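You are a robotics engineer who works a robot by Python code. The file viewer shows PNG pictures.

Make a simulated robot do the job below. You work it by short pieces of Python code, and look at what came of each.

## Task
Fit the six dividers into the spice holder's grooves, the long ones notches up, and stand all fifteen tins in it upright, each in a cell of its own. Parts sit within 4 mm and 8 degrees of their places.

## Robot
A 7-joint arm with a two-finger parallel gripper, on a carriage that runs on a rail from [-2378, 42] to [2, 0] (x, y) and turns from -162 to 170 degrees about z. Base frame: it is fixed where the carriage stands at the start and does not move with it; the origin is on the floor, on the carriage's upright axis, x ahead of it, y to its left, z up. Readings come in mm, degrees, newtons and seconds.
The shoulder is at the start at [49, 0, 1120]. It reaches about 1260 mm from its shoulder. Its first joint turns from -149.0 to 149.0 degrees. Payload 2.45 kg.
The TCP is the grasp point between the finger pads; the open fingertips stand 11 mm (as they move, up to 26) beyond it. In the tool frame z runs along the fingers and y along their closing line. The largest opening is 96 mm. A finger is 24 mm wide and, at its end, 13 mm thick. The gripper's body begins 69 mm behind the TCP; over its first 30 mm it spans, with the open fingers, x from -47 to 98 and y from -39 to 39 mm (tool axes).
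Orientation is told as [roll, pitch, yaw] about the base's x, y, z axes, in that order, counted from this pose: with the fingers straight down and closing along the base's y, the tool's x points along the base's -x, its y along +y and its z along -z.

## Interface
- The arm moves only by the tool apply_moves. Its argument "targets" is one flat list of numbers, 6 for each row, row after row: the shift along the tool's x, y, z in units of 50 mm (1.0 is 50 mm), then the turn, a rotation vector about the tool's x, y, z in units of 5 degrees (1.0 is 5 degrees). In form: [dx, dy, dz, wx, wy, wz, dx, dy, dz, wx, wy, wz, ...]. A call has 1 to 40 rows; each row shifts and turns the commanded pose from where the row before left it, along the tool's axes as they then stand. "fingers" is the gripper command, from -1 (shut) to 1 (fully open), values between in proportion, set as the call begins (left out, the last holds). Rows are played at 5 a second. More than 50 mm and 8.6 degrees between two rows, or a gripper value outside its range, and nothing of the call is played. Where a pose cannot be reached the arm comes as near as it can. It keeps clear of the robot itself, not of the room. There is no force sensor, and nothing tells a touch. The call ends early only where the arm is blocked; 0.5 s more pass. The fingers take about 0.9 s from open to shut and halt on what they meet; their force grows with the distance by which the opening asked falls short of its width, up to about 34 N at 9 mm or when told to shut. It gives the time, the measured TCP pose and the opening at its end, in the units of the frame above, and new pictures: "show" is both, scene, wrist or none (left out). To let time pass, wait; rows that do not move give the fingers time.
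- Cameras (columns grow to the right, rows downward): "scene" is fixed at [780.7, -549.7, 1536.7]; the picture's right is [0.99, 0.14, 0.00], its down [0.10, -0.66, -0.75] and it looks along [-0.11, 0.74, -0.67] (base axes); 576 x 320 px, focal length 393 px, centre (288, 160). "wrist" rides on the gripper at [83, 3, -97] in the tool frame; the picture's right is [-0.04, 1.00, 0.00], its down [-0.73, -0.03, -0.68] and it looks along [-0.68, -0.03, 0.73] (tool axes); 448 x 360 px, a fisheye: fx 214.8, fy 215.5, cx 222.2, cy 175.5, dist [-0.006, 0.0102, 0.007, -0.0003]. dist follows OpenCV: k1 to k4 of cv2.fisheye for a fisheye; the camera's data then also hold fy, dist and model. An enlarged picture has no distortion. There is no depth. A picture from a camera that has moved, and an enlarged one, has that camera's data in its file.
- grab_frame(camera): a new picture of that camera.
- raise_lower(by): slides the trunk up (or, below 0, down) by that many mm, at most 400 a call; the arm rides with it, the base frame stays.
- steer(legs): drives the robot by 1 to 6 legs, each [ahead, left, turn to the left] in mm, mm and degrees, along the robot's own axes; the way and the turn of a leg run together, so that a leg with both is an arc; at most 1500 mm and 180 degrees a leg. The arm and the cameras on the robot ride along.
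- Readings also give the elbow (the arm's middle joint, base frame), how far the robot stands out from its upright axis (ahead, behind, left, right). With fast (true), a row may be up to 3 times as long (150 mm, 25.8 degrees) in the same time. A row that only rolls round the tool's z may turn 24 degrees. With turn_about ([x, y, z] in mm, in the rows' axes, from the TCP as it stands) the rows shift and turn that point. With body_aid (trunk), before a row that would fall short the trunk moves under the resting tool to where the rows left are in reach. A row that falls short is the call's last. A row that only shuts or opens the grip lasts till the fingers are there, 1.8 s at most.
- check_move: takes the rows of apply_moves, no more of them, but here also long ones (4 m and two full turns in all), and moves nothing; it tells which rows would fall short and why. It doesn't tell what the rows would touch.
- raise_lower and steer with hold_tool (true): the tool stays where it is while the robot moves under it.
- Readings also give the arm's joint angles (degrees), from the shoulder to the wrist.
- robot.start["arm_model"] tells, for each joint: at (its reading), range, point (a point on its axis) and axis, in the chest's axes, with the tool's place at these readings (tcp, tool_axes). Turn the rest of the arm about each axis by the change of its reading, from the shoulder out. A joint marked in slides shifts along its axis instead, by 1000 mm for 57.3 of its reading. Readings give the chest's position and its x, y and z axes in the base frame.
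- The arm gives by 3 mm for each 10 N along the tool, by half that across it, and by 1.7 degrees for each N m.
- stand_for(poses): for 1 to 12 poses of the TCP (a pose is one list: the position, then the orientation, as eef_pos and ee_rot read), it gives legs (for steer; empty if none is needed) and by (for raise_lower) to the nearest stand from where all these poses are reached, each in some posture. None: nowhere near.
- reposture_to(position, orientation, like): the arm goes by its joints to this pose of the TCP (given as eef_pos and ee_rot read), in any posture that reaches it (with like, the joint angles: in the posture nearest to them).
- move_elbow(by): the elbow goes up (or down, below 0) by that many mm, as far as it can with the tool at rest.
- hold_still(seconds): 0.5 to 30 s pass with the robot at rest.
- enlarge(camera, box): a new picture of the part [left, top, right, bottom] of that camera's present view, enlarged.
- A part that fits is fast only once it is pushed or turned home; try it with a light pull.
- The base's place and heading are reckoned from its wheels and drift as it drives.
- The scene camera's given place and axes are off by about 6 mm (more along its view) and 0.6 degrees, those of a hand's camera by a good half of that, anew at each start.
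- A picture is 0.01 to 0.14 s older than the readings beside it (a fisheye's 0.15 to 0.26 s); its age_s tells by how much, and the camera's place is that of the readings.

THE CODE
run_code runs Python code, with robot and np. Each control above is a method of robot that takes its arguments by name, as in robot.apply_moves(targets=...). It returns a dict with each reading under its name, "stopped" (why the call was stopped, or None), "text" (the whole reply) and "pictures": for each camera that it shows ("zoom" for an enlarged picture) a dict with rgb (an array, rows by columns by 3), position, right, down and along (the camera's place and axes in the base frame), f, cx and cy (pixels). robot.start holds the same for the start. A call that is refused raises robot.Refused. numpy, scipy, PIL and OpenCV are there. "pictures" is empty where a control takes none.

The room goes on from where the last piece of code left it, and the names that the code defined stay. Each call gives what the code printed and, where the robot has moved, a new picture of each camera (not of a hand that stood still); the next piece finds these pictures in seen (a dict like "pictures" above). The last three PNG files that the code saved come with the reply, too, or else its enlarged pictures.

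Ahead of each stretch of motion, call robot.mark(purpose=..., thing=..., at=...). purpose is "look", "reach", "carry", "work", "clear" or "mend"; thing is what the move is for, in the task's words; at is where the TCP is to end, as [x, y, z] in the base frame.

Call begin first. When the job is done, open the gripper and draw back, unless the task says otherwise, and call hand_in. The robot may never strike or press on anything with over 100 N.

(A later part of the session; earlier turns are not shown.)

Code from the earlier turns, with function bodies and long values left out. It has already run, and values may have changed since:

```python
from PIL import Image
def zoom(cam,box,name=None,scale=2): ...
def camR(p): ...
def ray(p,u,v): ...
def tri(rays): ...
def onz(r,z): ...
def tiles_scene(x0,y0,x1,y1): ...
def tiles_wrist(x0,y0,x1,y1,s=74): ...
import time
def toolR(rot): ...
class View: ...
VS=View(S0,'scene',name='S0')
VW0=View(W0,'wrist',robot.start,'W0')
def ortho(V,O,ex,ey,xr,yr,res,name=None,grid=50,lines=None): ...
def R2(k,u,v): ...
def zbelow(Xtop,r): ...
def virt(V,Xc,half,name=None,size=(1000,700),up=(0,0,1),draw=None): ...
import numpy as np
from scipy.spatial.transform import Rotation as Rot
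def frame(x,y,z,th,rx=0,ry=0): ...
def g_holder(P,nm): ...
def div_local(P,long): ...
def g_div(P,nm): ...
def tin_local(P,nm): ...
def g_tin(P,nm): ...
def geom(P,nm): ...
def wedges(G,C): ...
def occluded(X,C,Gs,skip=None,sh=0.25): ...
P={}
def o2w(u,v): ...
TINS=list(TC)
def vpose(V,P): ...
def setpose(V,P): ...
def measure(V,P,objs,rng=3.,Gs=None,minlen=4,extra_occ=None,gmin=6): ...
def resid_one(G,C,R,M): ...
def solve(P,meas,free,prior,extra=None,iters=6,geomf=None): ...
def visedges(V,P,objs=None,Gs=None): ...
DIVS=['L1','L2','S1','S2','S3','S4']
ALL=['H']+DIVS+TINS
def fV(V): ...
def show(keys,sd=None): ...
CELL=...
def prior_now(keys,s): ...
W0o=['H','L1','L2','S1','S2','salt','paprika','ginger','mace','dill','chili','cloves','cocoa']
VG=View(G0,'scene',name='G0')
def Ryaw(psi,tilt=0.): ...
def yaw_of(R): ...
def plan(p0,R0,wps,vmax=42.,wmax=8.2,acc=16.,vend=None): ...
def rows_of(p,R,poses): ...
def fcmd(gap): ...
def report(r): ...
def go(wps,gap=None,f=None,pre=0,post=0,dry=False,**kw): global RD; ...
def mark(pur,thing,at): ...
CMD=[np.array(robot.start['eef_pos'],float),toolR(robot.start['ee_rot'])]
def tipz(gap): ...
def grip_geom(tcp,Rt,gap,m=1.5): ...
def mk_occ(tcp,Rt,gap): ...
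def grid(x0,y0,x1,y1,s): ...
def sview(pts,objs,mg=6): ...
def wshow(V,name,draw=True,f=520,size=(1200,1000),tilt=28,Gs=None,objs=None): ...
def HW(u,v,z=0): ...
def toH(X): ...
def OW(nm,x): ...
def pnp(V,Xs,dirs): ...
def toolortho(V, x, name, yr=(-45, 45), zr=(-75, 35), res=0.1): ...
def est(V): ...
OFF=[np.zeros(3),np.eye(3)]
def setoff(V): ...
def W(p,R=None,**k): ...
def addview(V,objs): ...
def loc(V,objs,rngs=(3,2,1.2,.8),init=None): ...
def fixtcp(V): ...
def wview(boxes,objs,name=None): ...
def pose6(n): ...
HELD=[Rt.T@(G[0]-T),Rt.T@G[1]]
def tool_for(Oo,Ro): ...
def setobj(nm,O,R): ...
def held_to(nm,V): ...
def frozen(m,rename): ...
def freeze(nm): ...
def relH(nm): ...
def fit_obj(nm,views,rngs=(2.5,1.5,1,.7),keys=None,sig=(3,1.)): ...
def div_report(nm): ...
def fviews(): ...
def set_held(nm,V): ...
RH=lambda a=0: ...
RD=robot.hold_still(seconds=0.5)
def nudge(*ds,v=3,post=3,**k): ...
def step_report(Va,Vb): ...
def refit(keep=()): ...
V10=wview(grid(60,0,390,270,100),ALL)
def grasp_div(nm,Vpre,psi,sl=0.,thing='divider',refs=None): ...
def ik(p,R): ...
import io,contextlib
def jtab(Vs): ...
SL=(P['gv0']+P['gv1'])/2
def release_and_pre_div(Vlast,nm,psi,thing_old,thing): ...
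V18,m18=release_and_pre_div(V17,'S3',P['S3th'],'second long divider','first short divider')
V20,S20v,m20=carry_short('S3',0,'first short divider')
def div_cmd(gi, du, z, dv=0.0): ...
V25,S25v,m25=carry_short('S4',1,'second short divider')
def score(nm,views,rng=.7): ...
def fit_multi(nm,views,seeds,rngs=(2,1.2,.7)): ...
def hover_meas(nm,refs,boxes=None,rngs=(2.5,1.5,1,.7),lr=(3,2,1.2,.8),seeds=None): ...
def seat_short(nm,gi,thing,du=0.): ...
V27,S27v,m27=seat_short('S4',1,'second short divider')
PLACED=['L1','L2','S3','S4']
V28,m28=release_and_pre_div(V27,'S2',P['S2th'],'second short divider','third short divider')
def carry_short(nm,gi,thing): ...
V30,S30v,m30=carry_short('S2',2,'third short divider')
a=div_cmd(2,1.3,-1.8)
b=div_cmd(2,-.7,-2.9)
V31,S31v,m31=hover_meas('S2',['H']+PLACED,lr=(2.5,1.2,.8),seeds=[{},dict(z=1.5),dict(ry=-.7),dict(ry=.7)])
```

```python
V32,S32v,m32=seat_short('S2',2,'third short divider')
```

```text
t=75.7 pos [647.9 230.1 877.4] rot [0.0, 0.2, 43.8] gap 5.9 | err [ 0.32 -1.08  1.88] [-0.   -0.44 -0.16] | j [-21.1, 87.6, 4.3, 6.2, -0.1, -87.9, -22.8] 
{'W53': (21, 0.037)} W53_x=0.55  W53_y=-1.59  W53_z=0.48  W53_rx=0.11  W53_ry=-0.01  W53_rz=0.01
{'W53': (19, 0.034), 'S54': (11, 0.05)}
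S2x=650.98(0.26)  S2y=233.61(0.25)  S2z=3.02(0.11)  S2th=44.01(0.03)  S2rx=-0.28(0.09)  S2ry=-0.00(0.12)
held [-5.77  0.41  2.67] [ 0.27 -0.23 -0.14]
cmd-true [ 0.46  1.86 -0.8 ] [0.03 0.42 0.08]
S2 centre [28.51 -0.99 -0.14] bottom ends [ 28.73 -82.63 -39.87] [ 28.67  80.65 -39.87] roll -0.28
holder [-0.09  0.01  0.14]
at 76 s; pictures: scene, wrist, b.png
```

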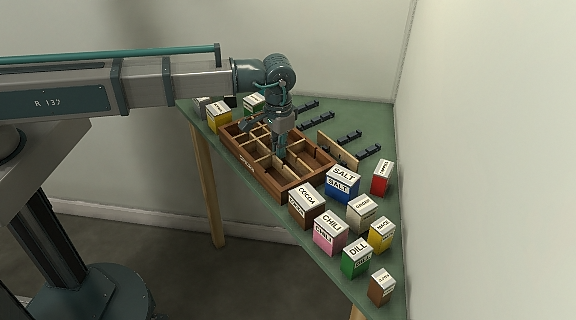

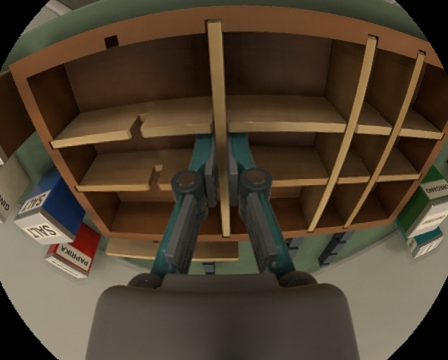

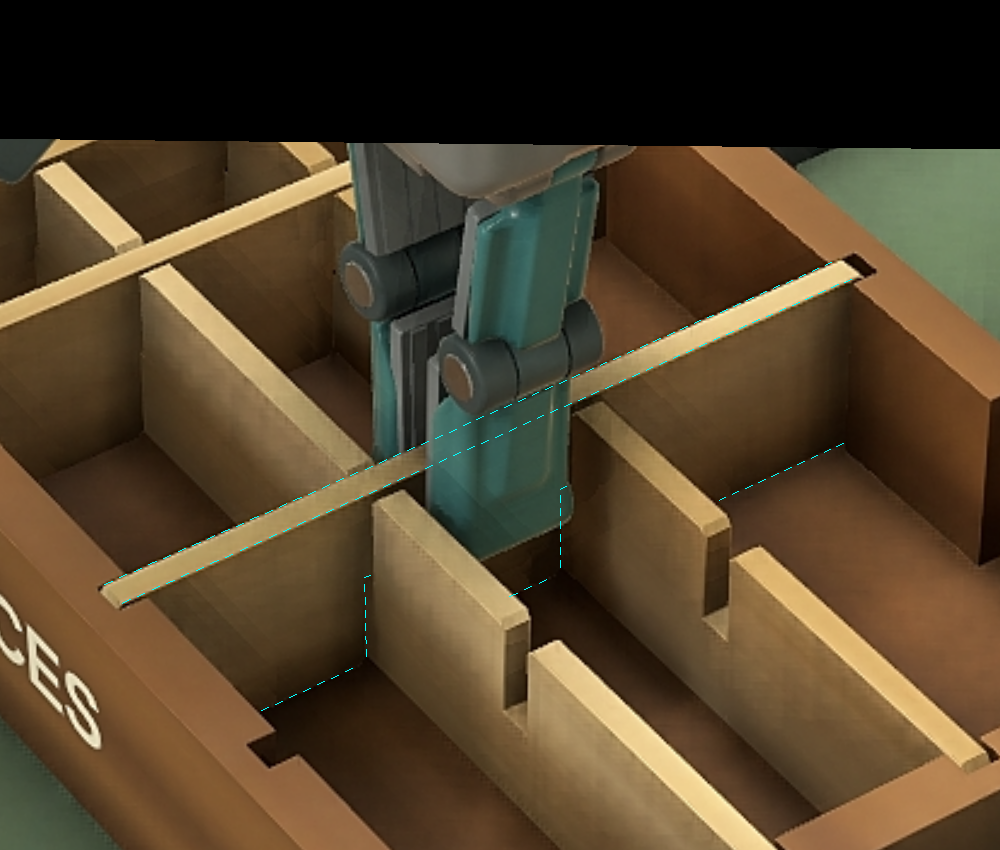

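```python
PLACED=['L1','L2','S3','S4','S2']
OFF[0]=np.array([-.7,.3,0]); OFF[1]=Rot.from_rotvec(np.radians([0,0,.2])).as_matrix()
V33,m33=release_and_pre_div(V32,'S1',P['S1th'],'third short divider','fourth short divider')
```

```text
t=76.5 pos [646.7 230.4 876.3] rot [0.3, 0.6, 43.9] gap 24.1 | err [-0.88 -0.78  0.78] [-0.06  0.05 -0.06] | j [-21.1, 87.5, 4.3, 6.2, 0.0, -88.3, -22.8] 
t=80.4 pos [793.8 282.4 910.8] rot [0.1, 0.1, -45.8] gap 24.1 | err [ 0.15  0.31 -0.81] [ 0.14 -0.    0.01] | j [-20.8, 90.6, 8.8, 10.5, 0.1, -90.6, 66.7] 
{'W55': (74, 0.157)} W55_x=-1.19  W55_y=0.48  W55_z=-0.42  W55_rx=-0.30  W55_ry=-0.82  W55_rz=0.13
cmd-true [ 0.51 -1.95  0.56] [0.15 0.75 0.02]
{'W55': (24, 0.096)}
S1x=797.85(0.35)  S1y=278.18(0.36)  S1th=-45.95(0.04)
at 80 s; pictures: scene, wrist, a.png
```

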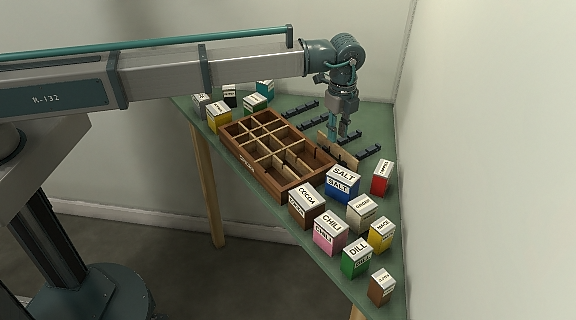

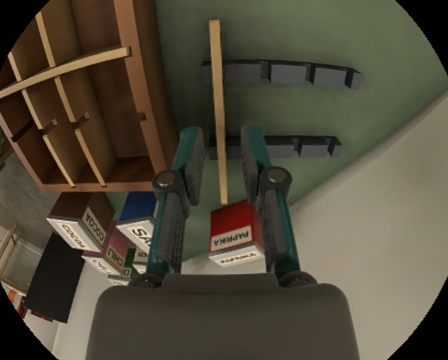

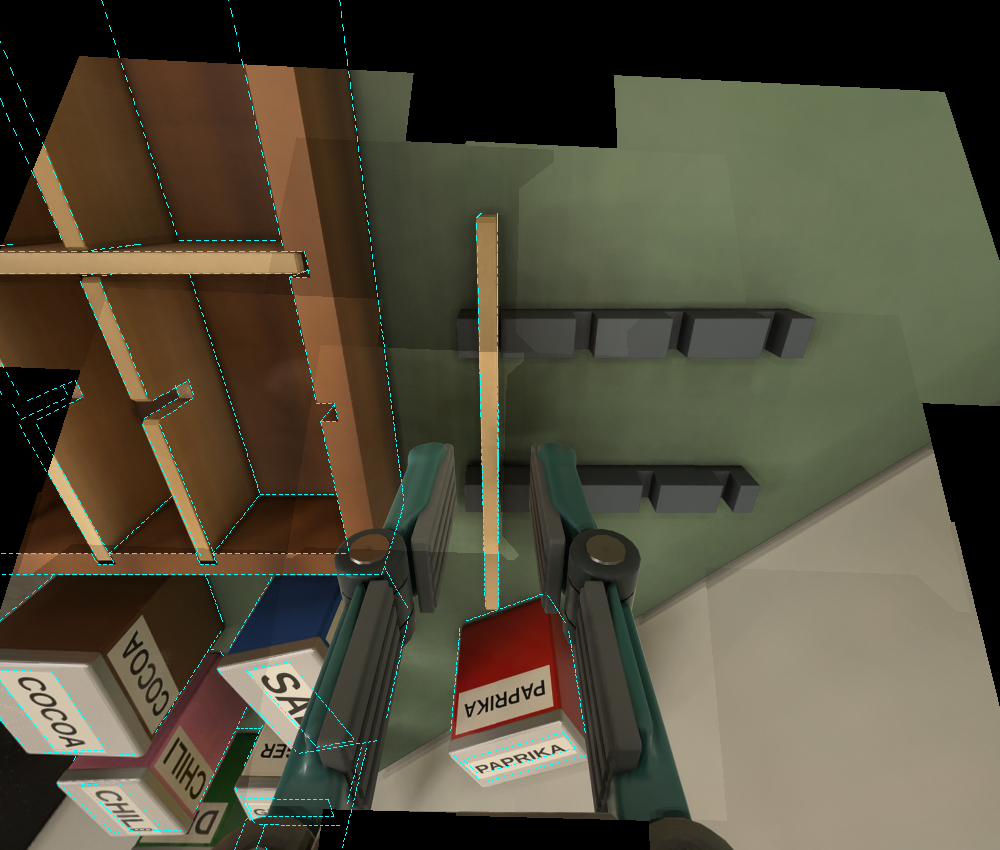

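```python
def loc(V,objs,rngs=(3,2,1.2,.8),init=None,quiet=False):
    if init is not None:
        for k,a in zip(fV(V),init): P[k]=float(a)
    for i,rng in enumerate(rngs):
        m=measure(V,P,objs,rng,extra_occ=V.occ)
        sd,st=solve(P,[(V,m)],fV(V),{k:(0,4 if '_r' not in k else (.02 if i<len(rngs)-2 else .1)) for k in fV(V)},iters=4)
    if not quiet: print(st,end=' '); show(fV(V))
    return m
def loc_multi(V,objs,init,d=2.):
    best=None
    for s in [(0,0,0),(d,0,0),(-d,0,0),(0,d,0),(0,-d,0)]:
        m=loc(V,objs,init=list(np.array(init[:3])+s)+[0,0,0],rngs=(2.5,1.5,1.,.8),quiet=True)
        m=measure(V,P,objs,.8,extra_occ=V.occ); sc=sum(np.exp(-(M[:,6]/.3)**2).sum() for M in m.values())
        print(round(sc,1),end=' ')
        if best is None or sc>best[0]+.5: best=(sc,[P[k] for k in fV(V)])
    return loc(V,objs,init=best[1],rngs=(.8,.7))
P['S1x'],P['S1y'],P['S1th']=P['S2_0x']-26.9,P['S2_0y']-25.85,P['hth']
m33=loc_multi(V33,['H','S1','S2','paprika','cocoa','chili','salt'],[0,0,0]); setoff(V33)
fit_obj('S1',[V33],keys=['S1x','S1y','S1th'],rngs=(1.5,.8),sig=(.5,.2))
_=wshow(V33,'a.png',size=(1000,850),f=430)
```

```text
60.3 60.3 60.3 60.3 60.5 {'W55': (71, 0.077)} W55_x=-0.53  W55_y=0.38  W55_z=-0.23  W55_rx=0.00  W55_ry=0.03  W55_rz=-0.04
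cmd-true [-0.15 -1.85  0.36] [-0.15 -0.11  0.19]
{'W55': (24, 0.084)}
S1x=797.66(0.34)  S1y=278.26(0.36)  S1th=-46.01(0.04)
at 80 s; pictures: a.png
```

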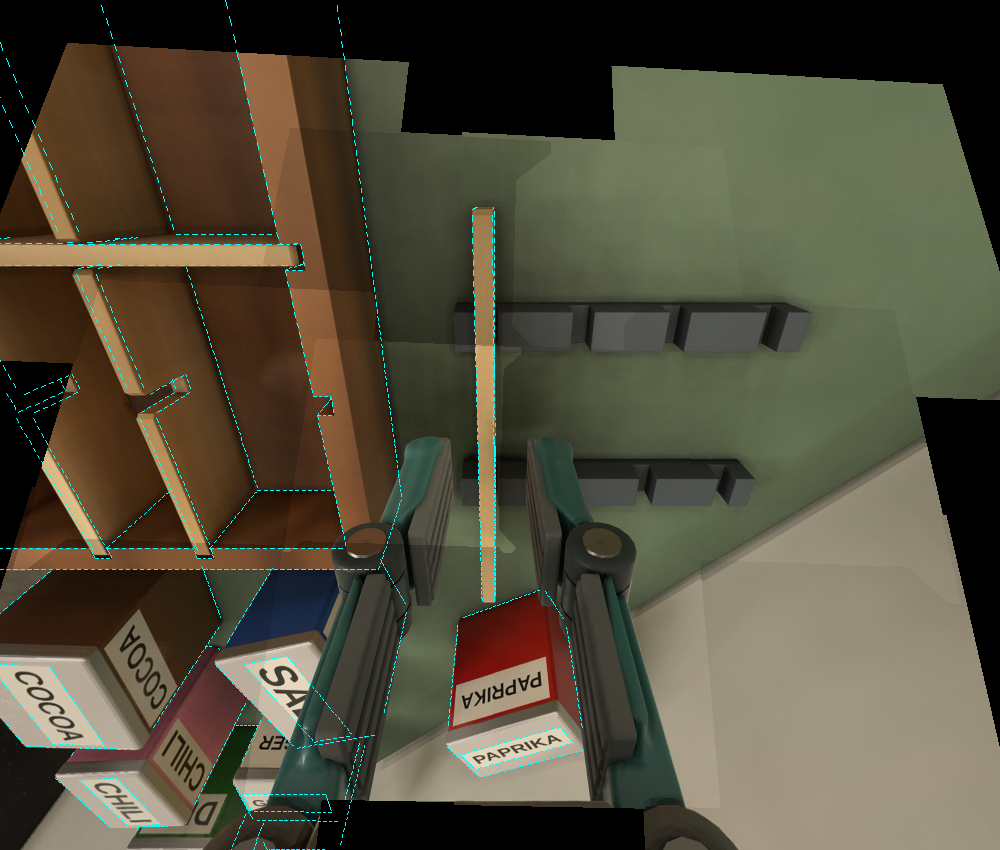

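```python
def upd_placed(views,names):
    for n in names:
        keys=[n+'x',n+'y',n+'th']
        with contextlib.redirect_stdout(io.StringIO()): fit_obj(n,views,keys=keys,rngs=(1.8,1.,.7),sig=(.6,.15))
        div_report(n)
for n in PLACED: P[n+'z']=P['hz']-P['dz']-.15; P[n+'rx']=0;P[n+'ry']=0
upd_placed([V33,V32,S32v],['L1','L2'])
V34,m34=grasp_div('S1',V33,P['S1th'],sl=SL,thing='fourth short divider',refs=['H','S2','paprika','cocoa','salt'])
V35,S35v,m35=carry_short('S1',3,'fourth short divider'); print(P['gu3'])
```

```text
L1 centre [ 0.   16.   -0.15] bottom ends [-147.42   16.    -39.88] [147.43  16.   -39.88] roll 0.0
L2 centre [ -0.02 -27.15  -0.15] bottom ends [-147.45  -27.12  -39.88] [147.4  -27.19 -39.88] roll 0.0
t=81.6 pos [792.7 279.9 874.1] rot [0.1, 0.1, -45.8] gap 24.1 | err [-1.32 -0.12  0.13] [0.29 0.1  0.02] | j [-20.6, 87.9, 8.7, 10.5, 0.1, -87.8, 66.5] 
t=82.4 pos [792.7 279.9 874. ] rot [-0.1, -0.2, -46.0] gap 6.1 | err [-1.32 -0.12  0.03] [-0.07  0.04 -0.18] | j [-20.7, 87.9, 8.7, 10.5, -0.3, -87.9, 66.7] 
{'W56': (21, 0.046)} W56_x=0.61  W56_y=-0.95  W56_z=0.85  W56_rx=-0.07  W56_ry=0.05  W56_rz=-0.03
cmd-true [ 0.93 -1.44 -0.03] [ 0.13 -0.12  0.21]
before closing [-5.47  1.07  3.41] [-0.2   0.19 -0.03]
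[681.92 195.11 924.18] 43.99211651924971
t=86.9 pos [682.8 195.7 923.6] rot [-0.3, -0.1, 44.1] gap 6.1 | err [ 0.88  0.29 -0.28] [-0.15 -0.28 -0.11] | j [-17.3, 91.8, 5.0, 6.6, -0.2, -91.6, -26.7] 
{'W57': (104, 0.058)} W57_x=0.16  W57_y=-1.58  W57_z=0.07  W57_rx=0.04  W57_ry=-0.07  W57_rz=0.12
33.8 34.2 30.0 29.1 33.8 34.2 {'W57': (20, 0.117), 'S58': (19, 0.053)}
S1x=685.91(0.10)  S1y=199.22(0.09)  S1z=50.39(0.10)  S1th=43.87(0.04)  S1rx=-0.22(0.11)  S1ry=0.08(0.10)
held [-5.47  0.39  3.08] [-0.14  0.15  0.09]
cmd-true [-0.3   0.25 -0.19] [0.21 0.3  0.25]
S1 centre [77.51  0.25 47.23] bottom ends [ 77.48 -81.44   7.61] [77.84 81.84  7.39] roll -0.22
77.28128795224546
at 87 s; pictures: scene, wrist, a.png, b.png
```

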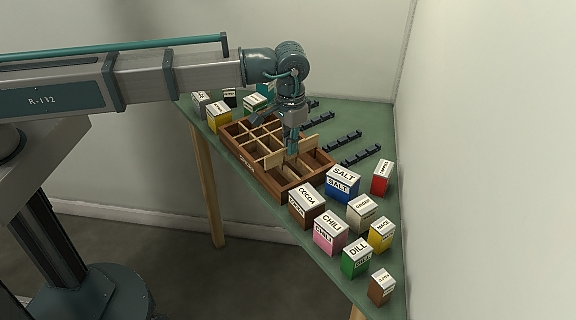

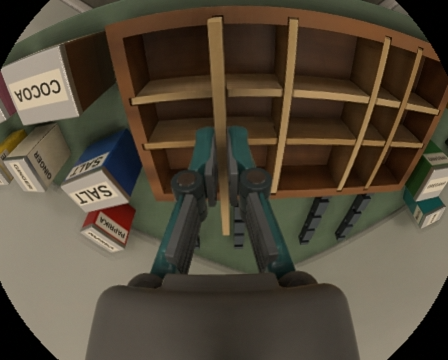

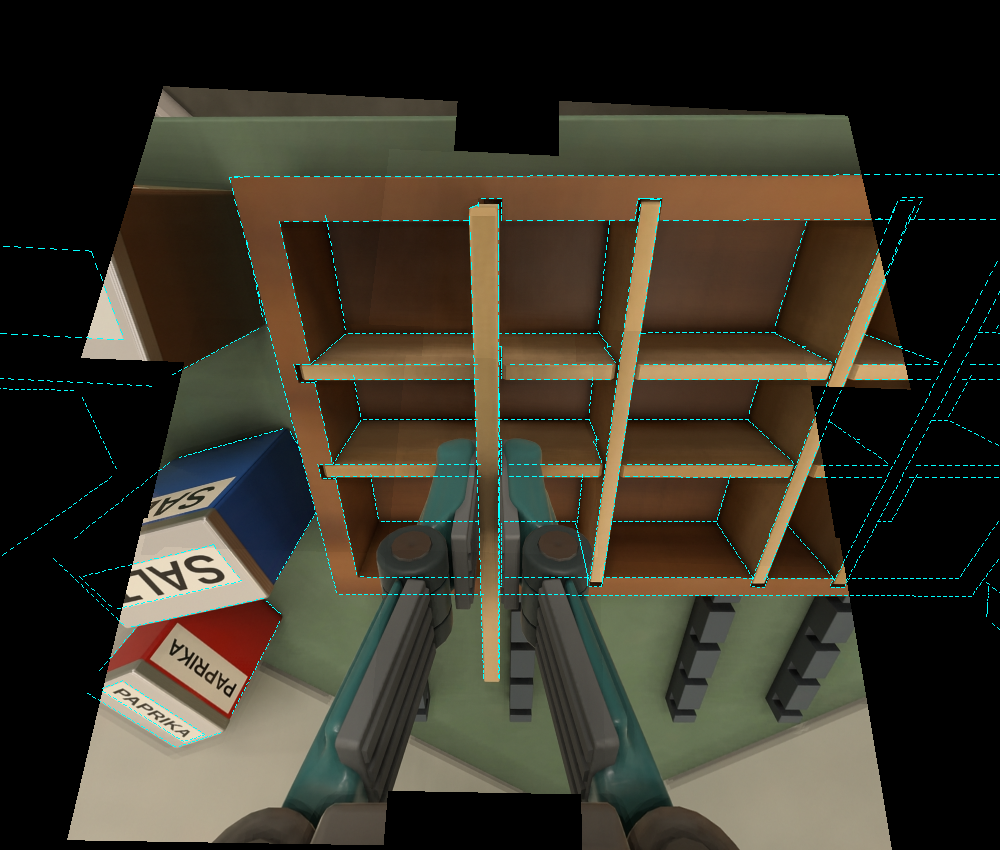

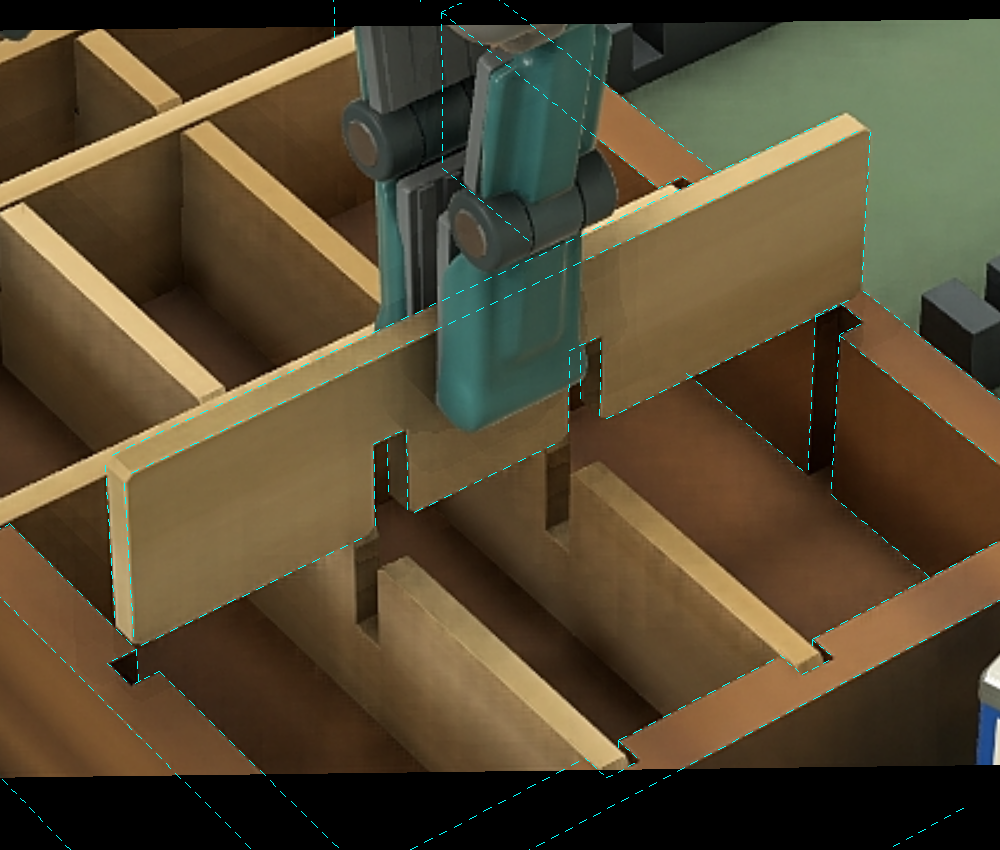

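```python
nudge((0,-.5,-9.0),(-.9,0,-1.5),v=3,post=3)
V36,S36v,m36=hover_meas('S1',['H']+PLACED,lr=(2.5,1.2,.8),seeds=[{},dict(z=1.5),dict(ry=-.7),dict(ry=.7)]); step_report(V35,V36)
_=virt(S36v,HW(P['gu3'],0,15),90,'b.png',size=(1000,850),draw=visedges(S36v,P,['S1']))
```

```text
t=88.4 pos [680.5 195.4 912.9] rot [0.0, -0.1, 44.1] gap 6.1 | err [-0.44 -0.31 -0.48] [ 0.07 -0.07 -0.11] | j [-17.1, 90.8, 5.0, 6.6, 0.1, -90.7, -26.9] 
{'W59': (97, 0.069)} W59_x=0.24  W59_y=-0.92  W59_z=1.22  W59_rx=-0.49  W59_ry=0.03  W59_rz=0.04
29.9 23.2 29.9 30.0 {'W59': (14, 0.083), 'S60': (20, 0.067)}
S1x=684.90(0.09)  S1y=198.87(0.09)  S1z=39.11(0.10)  S1th=44.02(0.04)  S1rx=-0.09(0.13)  S1ry=0.10(0.11)
held [-5.5   0.34  4.64] [-0.29 -0.08  0.01]
cmd-true [-0.23  0.88 -1.  ] [0.4  0.14 0.18]
S1 centre [77.06 -0.72 35.94] bottom ends [ 77.16 -82.43  -3.64] [77.09 80.85 -3.93] roll -0.09
cmd step [ -0.9  -0.5 -10.5] [0. 0. 0.] true step [-0.5  -0.99 -9.69] [-0.25 -0.02  0.07]
at 88 s; pictures: scene, wrist, b.png
```

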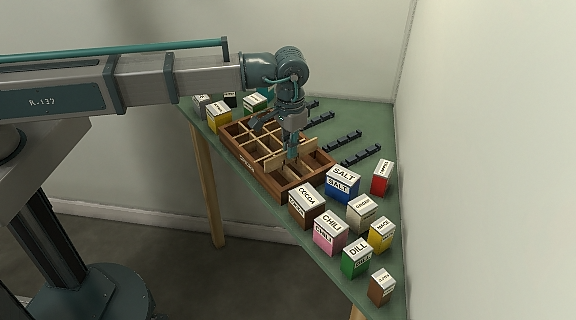

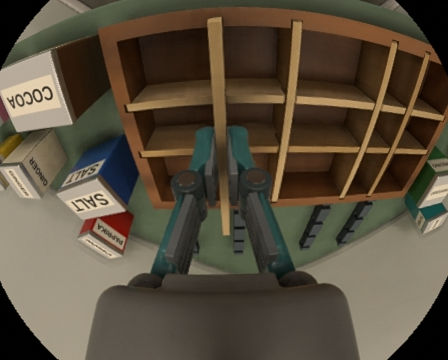

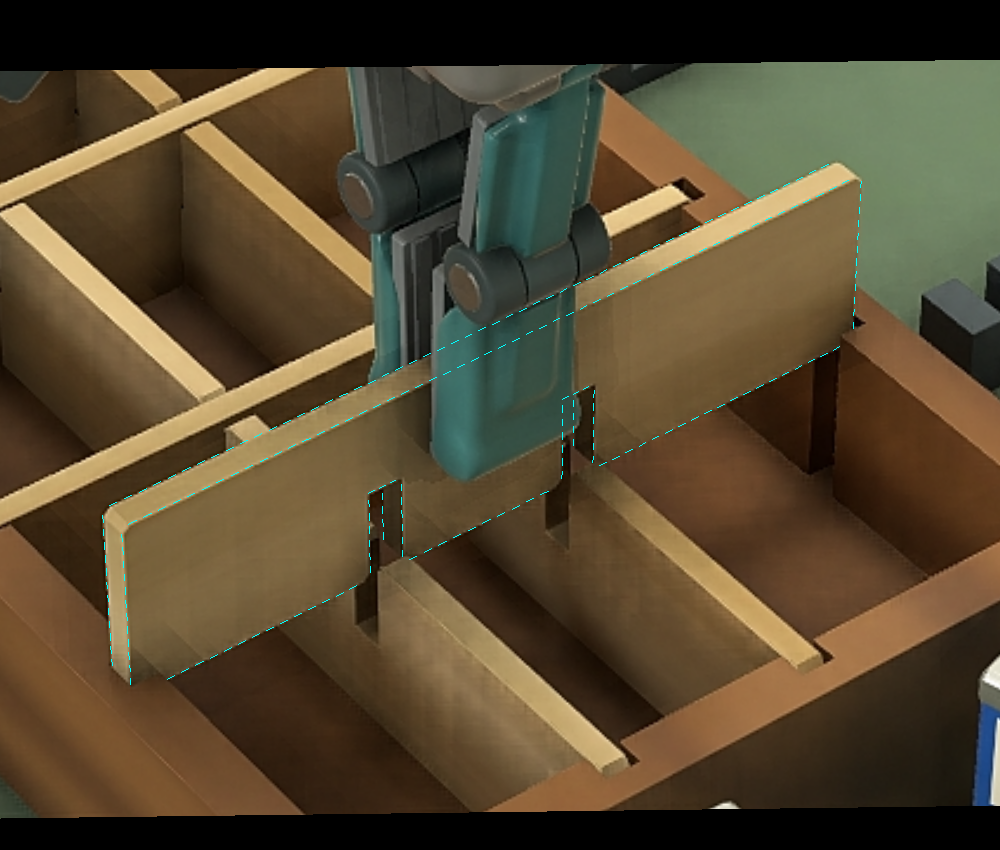

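```python
mark('work','fourth short divider',CMD[0]-[0,0,37])
p=CMD[0].copy()
go([dict(p=p+RH()@[.1,.3,-11],v=8),dict(p=p+RH()@[.1,.3,-21],v=4),dict(p=p+RH()@[.1,.3,-37],v=8)],post=3)
HELD[0][2]=3.1; OFF[0]=np.array([-.3,.5,-.5])
V37,S37v,m37=hover_meas('S1',['H','salt','cocoa','paprika'],lr=(2.5,2,1.2,.8),seeds=[{},dict(z=1.5),dict(z=-1.5)])
_=virt(S37v,HW(P['gu3'],0,0),90,'b.png',size=(1000,850),draw=visedges(S37v,P,['S1']))
```

```text
t=90.5 pos [681.8 195.1 876.3] rot [0.1, -0.2, 44.1] gap 6.1 | err [ 0.58 -0.74 -0.08] [ 0.21 -0.07 -0.11] | j [-17.1, 87.7, 5.0, 6.6, 0.2, -87.5, -27.0] 
{'W61': (43, 0.052)} W61_x=0.19  W61_y=-1.68  W61_z=0.52  W61_rx=-0.03  W61_ry=0.01  W61_rz=0.14
29.4 29.4 29.4 {'W61': (19, 0.031), 'S62': (11, 0.019)}
S1x=685.23(0.24)  S1y=198.30(0.23)  S1z=2.98(0.11)  S1th=44.08(0.03)  S1rx=-0.06(0.09)  S1ry=0.03(0.12)
held [-5.02  0.4   2.98] [0.16 0.23 0.01]
cmd-true [-0.68  1.34 -0.17] [-0.21  0.07  0.12]
S1 centre [77.7  -0.87 -0.18] bottom ends [ 77.87 -82.54 -39.86] [ 77.62  80.75 -39.96] roll -0.06
at 91 s; pictures: scene, wrist, b.png
```

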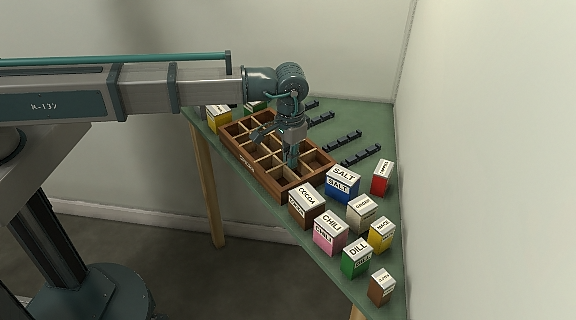

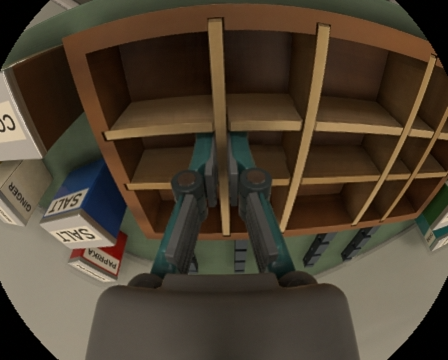

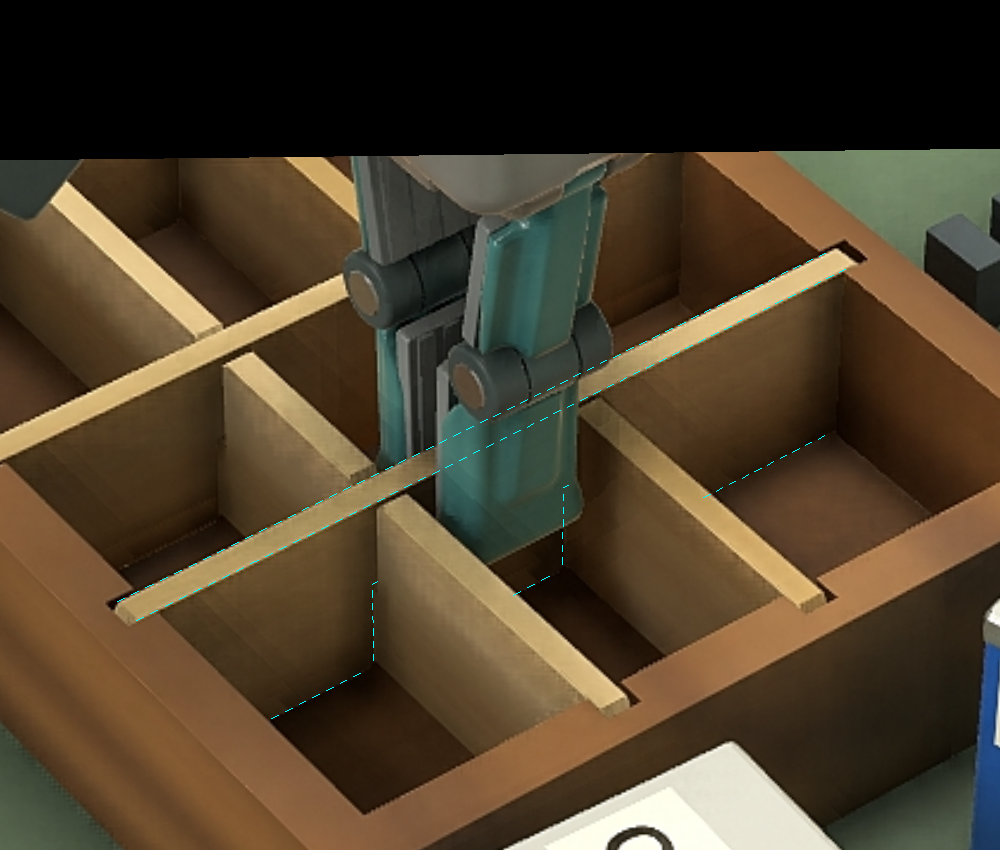

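```python
PLACED=list(DIVS)
Tt,Rt=est(V37)
SG=sview([Tt+[a,b,c] for a in (-110,110) for b in (-60,60) for c in (-30,290)],ALL)
az=np.arctan2(Tt[1]-1,Tt[0]-49); er=np.array([np.cos(az),np.sin(az),0])
_=virt(SG,Tt+[0,0,130],150,'a.png',size=(1000,1100))
ims=[];BK=[]
for V in (VS,VW0,V10,V28):
    setpose(V,P); im,pj,bk=virt(V,[966,590,850],45,None,size=(400,500)); ims.append(np.array(im)); BK.append(bk)
Image.fromarray(np.clip(np.concatenate(ims,1)*1.3,0,255).astype(np.uint8)).save('b.png')
for n in TINS: show([n+'x',n+'y',n+'th'])
show(['zt','tinh']+['ca%d'%i for i in range(5)]+['cb%d'%i for i in range(3)])
```

```text
thymex=550.62  thymey=541.65  thymeth=-110.27
pepperx=444.39  peppery=499.77  pepperth=16.07
sagex=372.05  sagey=429.97  sageth=-50.89
mustardx=446.57  mustardy=367.97  mustardth=-48.91
oreganox=541.87  oreganoy=431.50  oreganoth=-39.98
cocoax=738.54  cocoay=57.62  cocoath=-49.15
saltx=816.97  salty=139.27  saltth=-29.75
paprikax=913.07  paprikay=177.79  paprikath=-108.66
gingerx=862.79  gingery=51.89  gingerth=-137.35
chilix=797.74  chiliy=-10.92  chilith=-41.98
macex=903.74  macey=-2.17  maceth=-135.43
dillx=853.59  dilly=-68.64  dillth=-136.35
clovesx=900.45  clovesy=-128.01  clovesth=-136.42
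saffronx=288.68  saffrony=560.78  saffronth=-128.17
cuminx=358.79  cuminy=509.05  cuminth=14.31
zt=824.76  tinh=72.08  ca0=50.07  ca1=31.19  ca2=70.11  ca3=38.34  ca4=60.15  cb0=45.09  cb1=34.98  cb2=55.02
at 91 s; pictures: a.png, b.png
```

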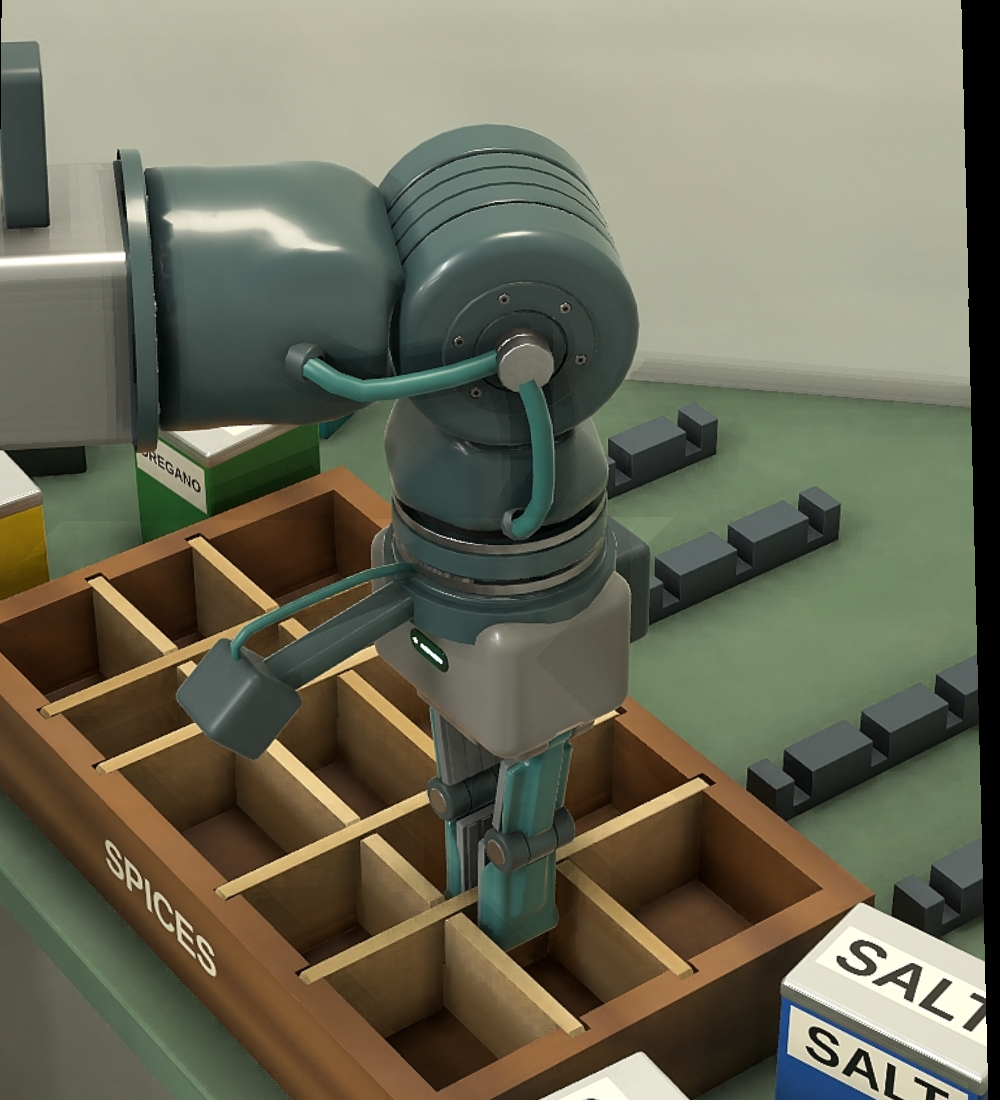

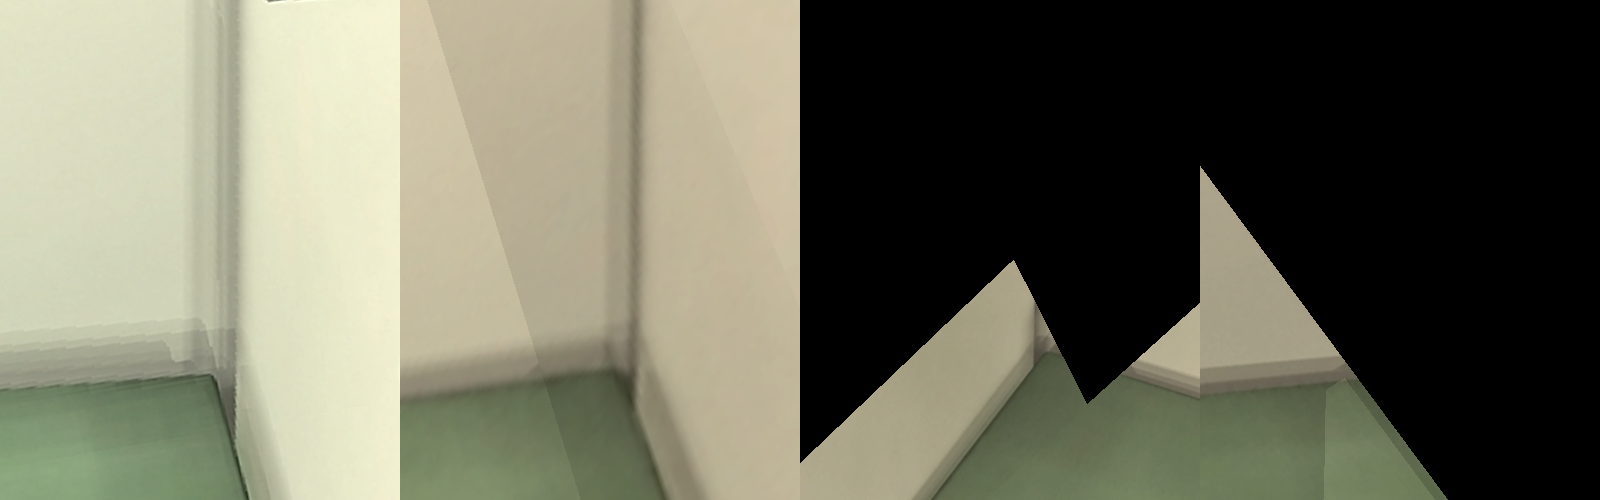

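```python
Xc,e=tri([BK[0](213,375),BK[1](217,369),BK[2](246,351)]); print('table corner',Xc,e)
for i,a in enumerate([50,30,70,40,60]): P['ca%d'%i]=a+.1
for i,a in enumerate([45,35,55]): P['cb%d'%i]=a+.1
P['ka']=.88;P['kb']=.45
for V in (VS,VW0): V.occ=None
def fit_tin(nm,views,seeds=None,verbose=True):
    keys=[nm+'x',nm+'y',nm+'th']; base={k:P[k] for k in keys}; best=None
    seeds=seeds or [(dx,dy,dt) for dx,dy in ((0,0),(1.5,0),(-1.5,0),(0,1.5),(0,-1.5)) for dt in (0,-3,3)]
    for s in seeds:
        for k,a in zip(keys,s): P[k]=base[k]+a
        try:
            with contextlib.redirect_stdout(io.StringIO()): fit_obj(nm,views,keys=keys,rngs=(1.5,1.,.7),sig=(2,2))
        except Exception as ex: continue
        sc=score(nm,views)
        if best is None or sc>best[0]+.3: best=(sc,{k:P[k] for k in keys})
    P.update(best[1]); print(nm,round(best[0],1),[round(P[k]-base[k],2) for k in keys],[round(P[k],2) for k in keys])
P['cuminth']=21
for V in (V18,V20,V25,V33,V35): V.objs=[o for o in V.objs if o in TINS or o=='H']
t=time.time()
for n in TINS:
    vs=[VS]+([VW0] if n in W0o else [])+([V18] if n in ('thyme','oregano','mustard','sage') else [])+([V20] if n in ('oregano','mustard') else [])+([V33,V35] if n in ('paprika','salt','cocoa') else [])
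    fit_tin(n,vs,seeds=None if CELL[n][0] in (1,3) else [(0,0,0)])
print(time.time()-t)
_=virt(VS,[440,450,850],170,'b.png',size=(1300,900),draw=visedges(VS,P,TINS))
_=virt(VS,[840,20,850],170,'c.png',size=(1000,1100),draw=visedges(VS,P,TINS))
Tt,Rt=est(V35)
ortho(S35v,Tt-Rt[:,1]*16,Rt[:,0],Rt[:,2],(-40,40),(-80,50),.15,'a.png',grid=10)
```

```text
table corner [967.1  578.53 824.01] [0.1766626054278828, 0.10188863256403624, 0.20279391514047698]
thyme 10.2 [np.float64(-0.05), np.float64(0.8), np.float64(-0.82)] [np.float64(550.57), np.float64(542.46), np.float64(-111.1)]
pepper 7.6 [np.float64(0.72), np.float64(0.22), np.float64(0.25)] [np.float64(445.11), np.float64(499.99), np.float64(16.32)]
sage 11.5 [np.float64(0.09), np.float64(-0.07), np.float64(0.05)] [np.float64(372.14), np.float64(429.9), np.float64(-50.85)]
mustard 23.1 [np.float64(0.03), np.float64(-0.08), np.float64(-0.14)] [np.float64(446.59), np.float64(367.88), np.float64(-49.05)]
oregano 25.8 [np.float64(-0.0), np.float64(-0.02), np.float64(0.1)] [np.float64(541.87), np.float64(431.48), np.float64(-39.88)]
cocoa 29.6 [np.float64(-0.07), np.float64(-0.01), np.float64(0.1)] [np.float64(738.47), np.float64(57.61), np.float64(-49.05)]
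salt 32.6 [np.float64(0.05), np.float64(0.01), np.float64(-0.04)] [np.float64(817.02), np.float64(139.28), np.float64(-29.79)]
paprika 24.8 [np.float64(-0.02), np.float64(-0.0), np.float64(0.12)] [np.float64(913.05), np.float64(177.79), np.float64(-108.55)]
ginger 21.3 [np.float64(-0.01), np.float64(-0.02), np.float64(-0.0)] [np.float64(862.78), np.float64(51.88), np.float64(-137.35)]
chili 24.0 [np.float64(0.01), np.float64(-0.01), np.float64(0.0)] [np.float64(797.75), np.float64(-10.93), np.float64(-41.97)]
mace 18.5 [np.float64(0.69), np.float64(0.76), np.float64(-0.3)] [np.float64(904.44), np.float64(-1.41), np.float64(-135.73)]
dill 25.7 [np.float64(0.02), np.float64(-0.01), np.float64(-0.08)] [np.float64(853.61), np.float64(-68.65), np.float64(-136.43)]
cloves 17.3 [np.float64(0.5), np.float64(0.53), np.float64(-1.82)] [np.float64(900.96), np.float64(-127.47), np.float64(-138.24)]
saffron 7.1 [np.float64(-0.01), np.float64(0.32), np.float64(2.58)] [np.float64(288.67), np.float64(561.1), np.float64(-125.59)]
cumin 6.7 [np.float64(-0.8), np.float64(-0.31), np.float64(4.44)] [np.float64(357.99), np.float64(508.74), np.float64(25.44)]
34.795395851135254
at 91 s; pictures: b.png, c.png, a.png
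```

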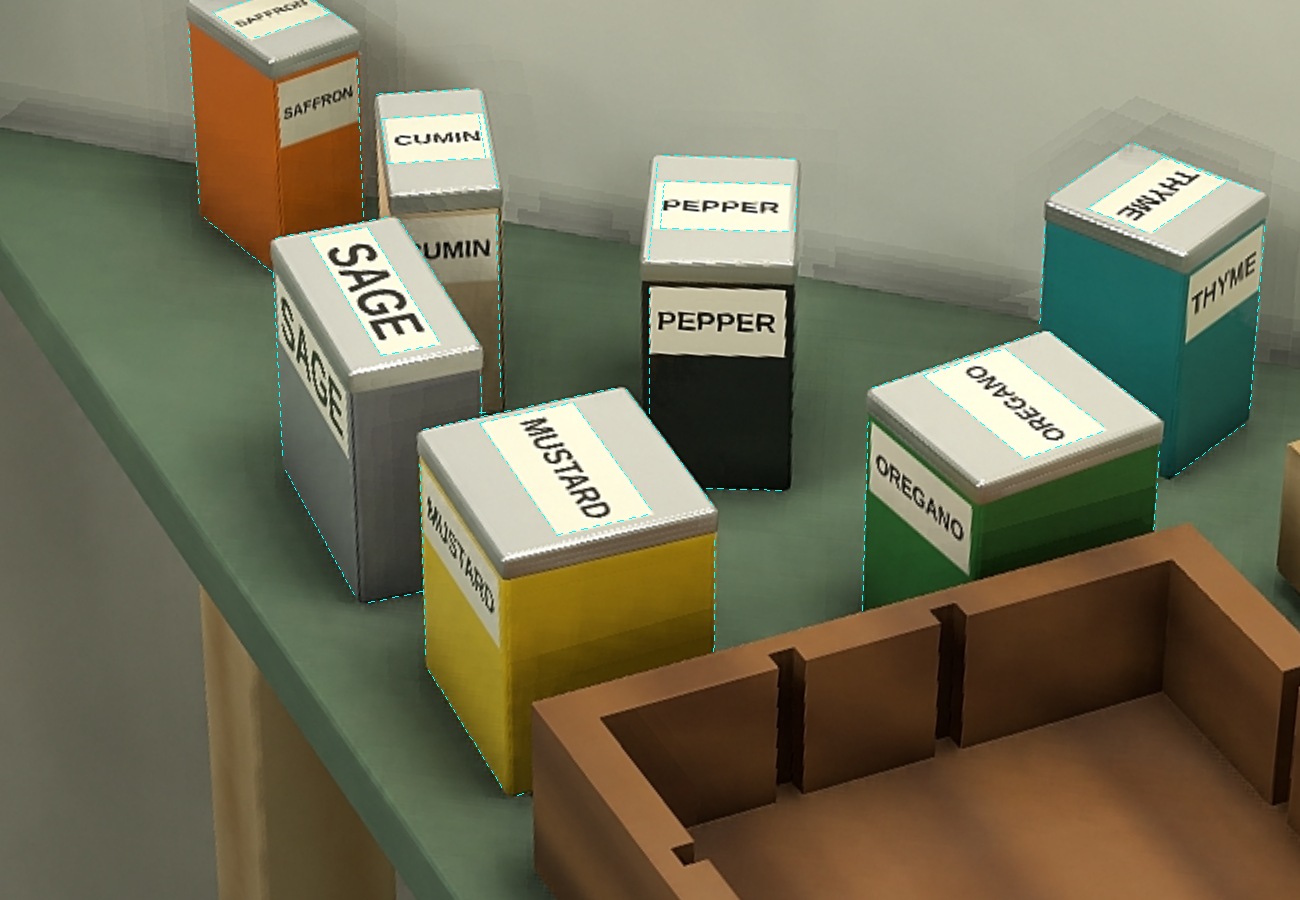

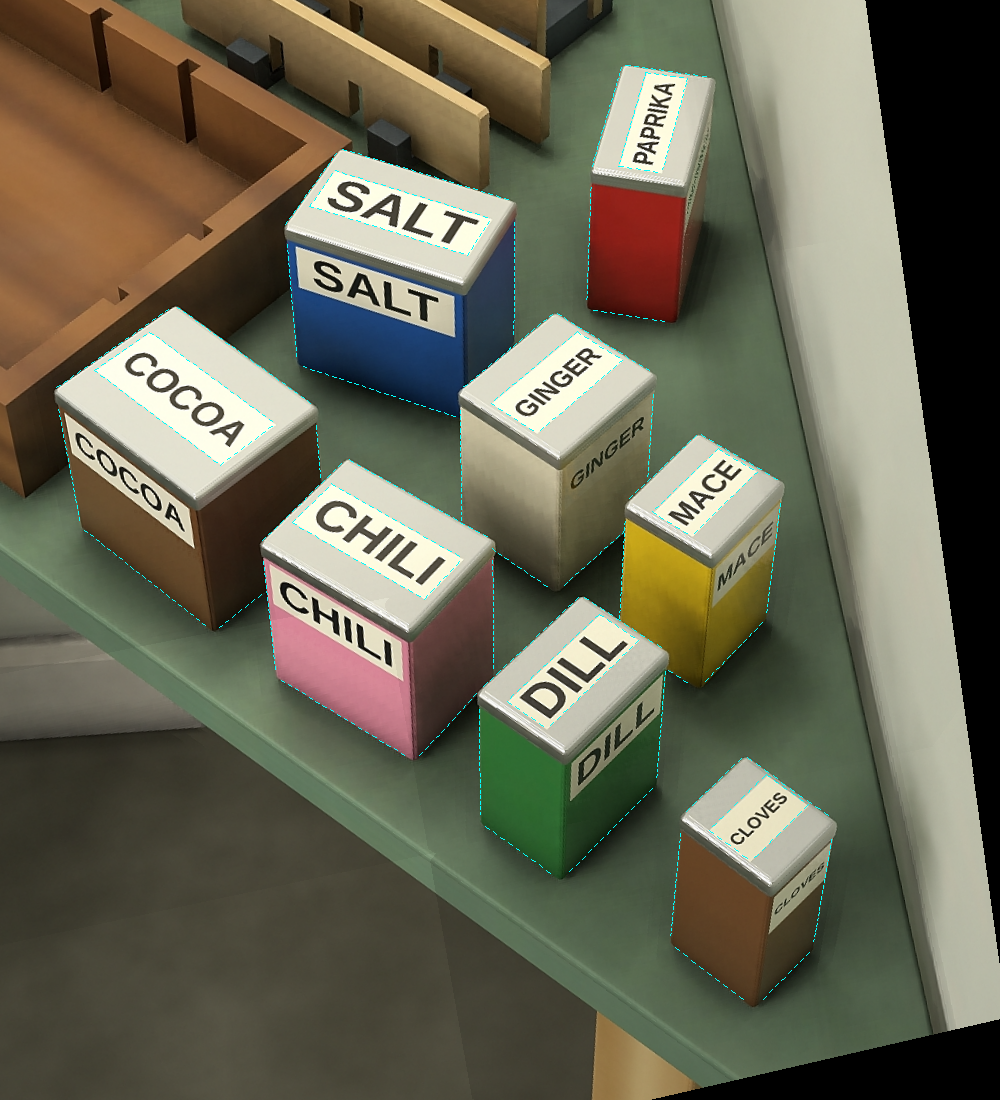

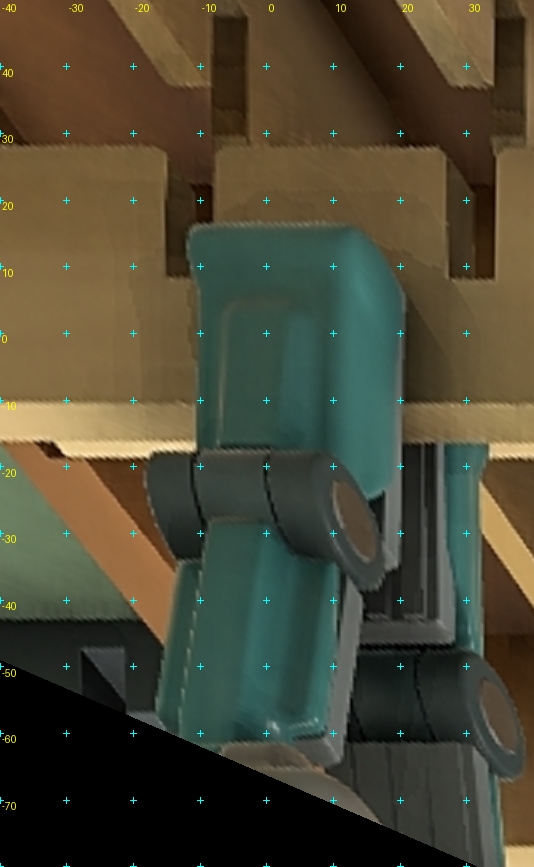

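```python
setpose(VG,P); Tt,Rt=est(VW0)
a=ortho(VG,Tt+Rt[:,1]*48.2,Rt[:,0],Rt[:,2],(-30,30),(-60,40),.15,None,grid=10)
b=ortho(VG,Tt-Rt[:,1]*61,Rt[:,0],Rt[:,2],(-30,30),(-60,40),.15,None,grid=10)
Sx=sview([est(V37)[0]],ALL)
Tt,Rt=est(V35)
c=ortho(S35v,Tt-Rt[:,1]*3,Rt[:,0],Rt[:,2],(-30,30),(-60,40),.15,None,grid=10)
Image.fromarray(np.concatenate([np.array(a),np.array(b),np.array(c)],1)).save('a.png')
_=toolortho(V33,11,'b.png',yr=(-40,40),zr=(-75,35),res=.13)
_=toolortho(VW0,11,'c.png',yr=(-80,80),zr=(-75,35),res=.15)
```

```text
at 91 s; pictures: a.png, b.png, c.png
```

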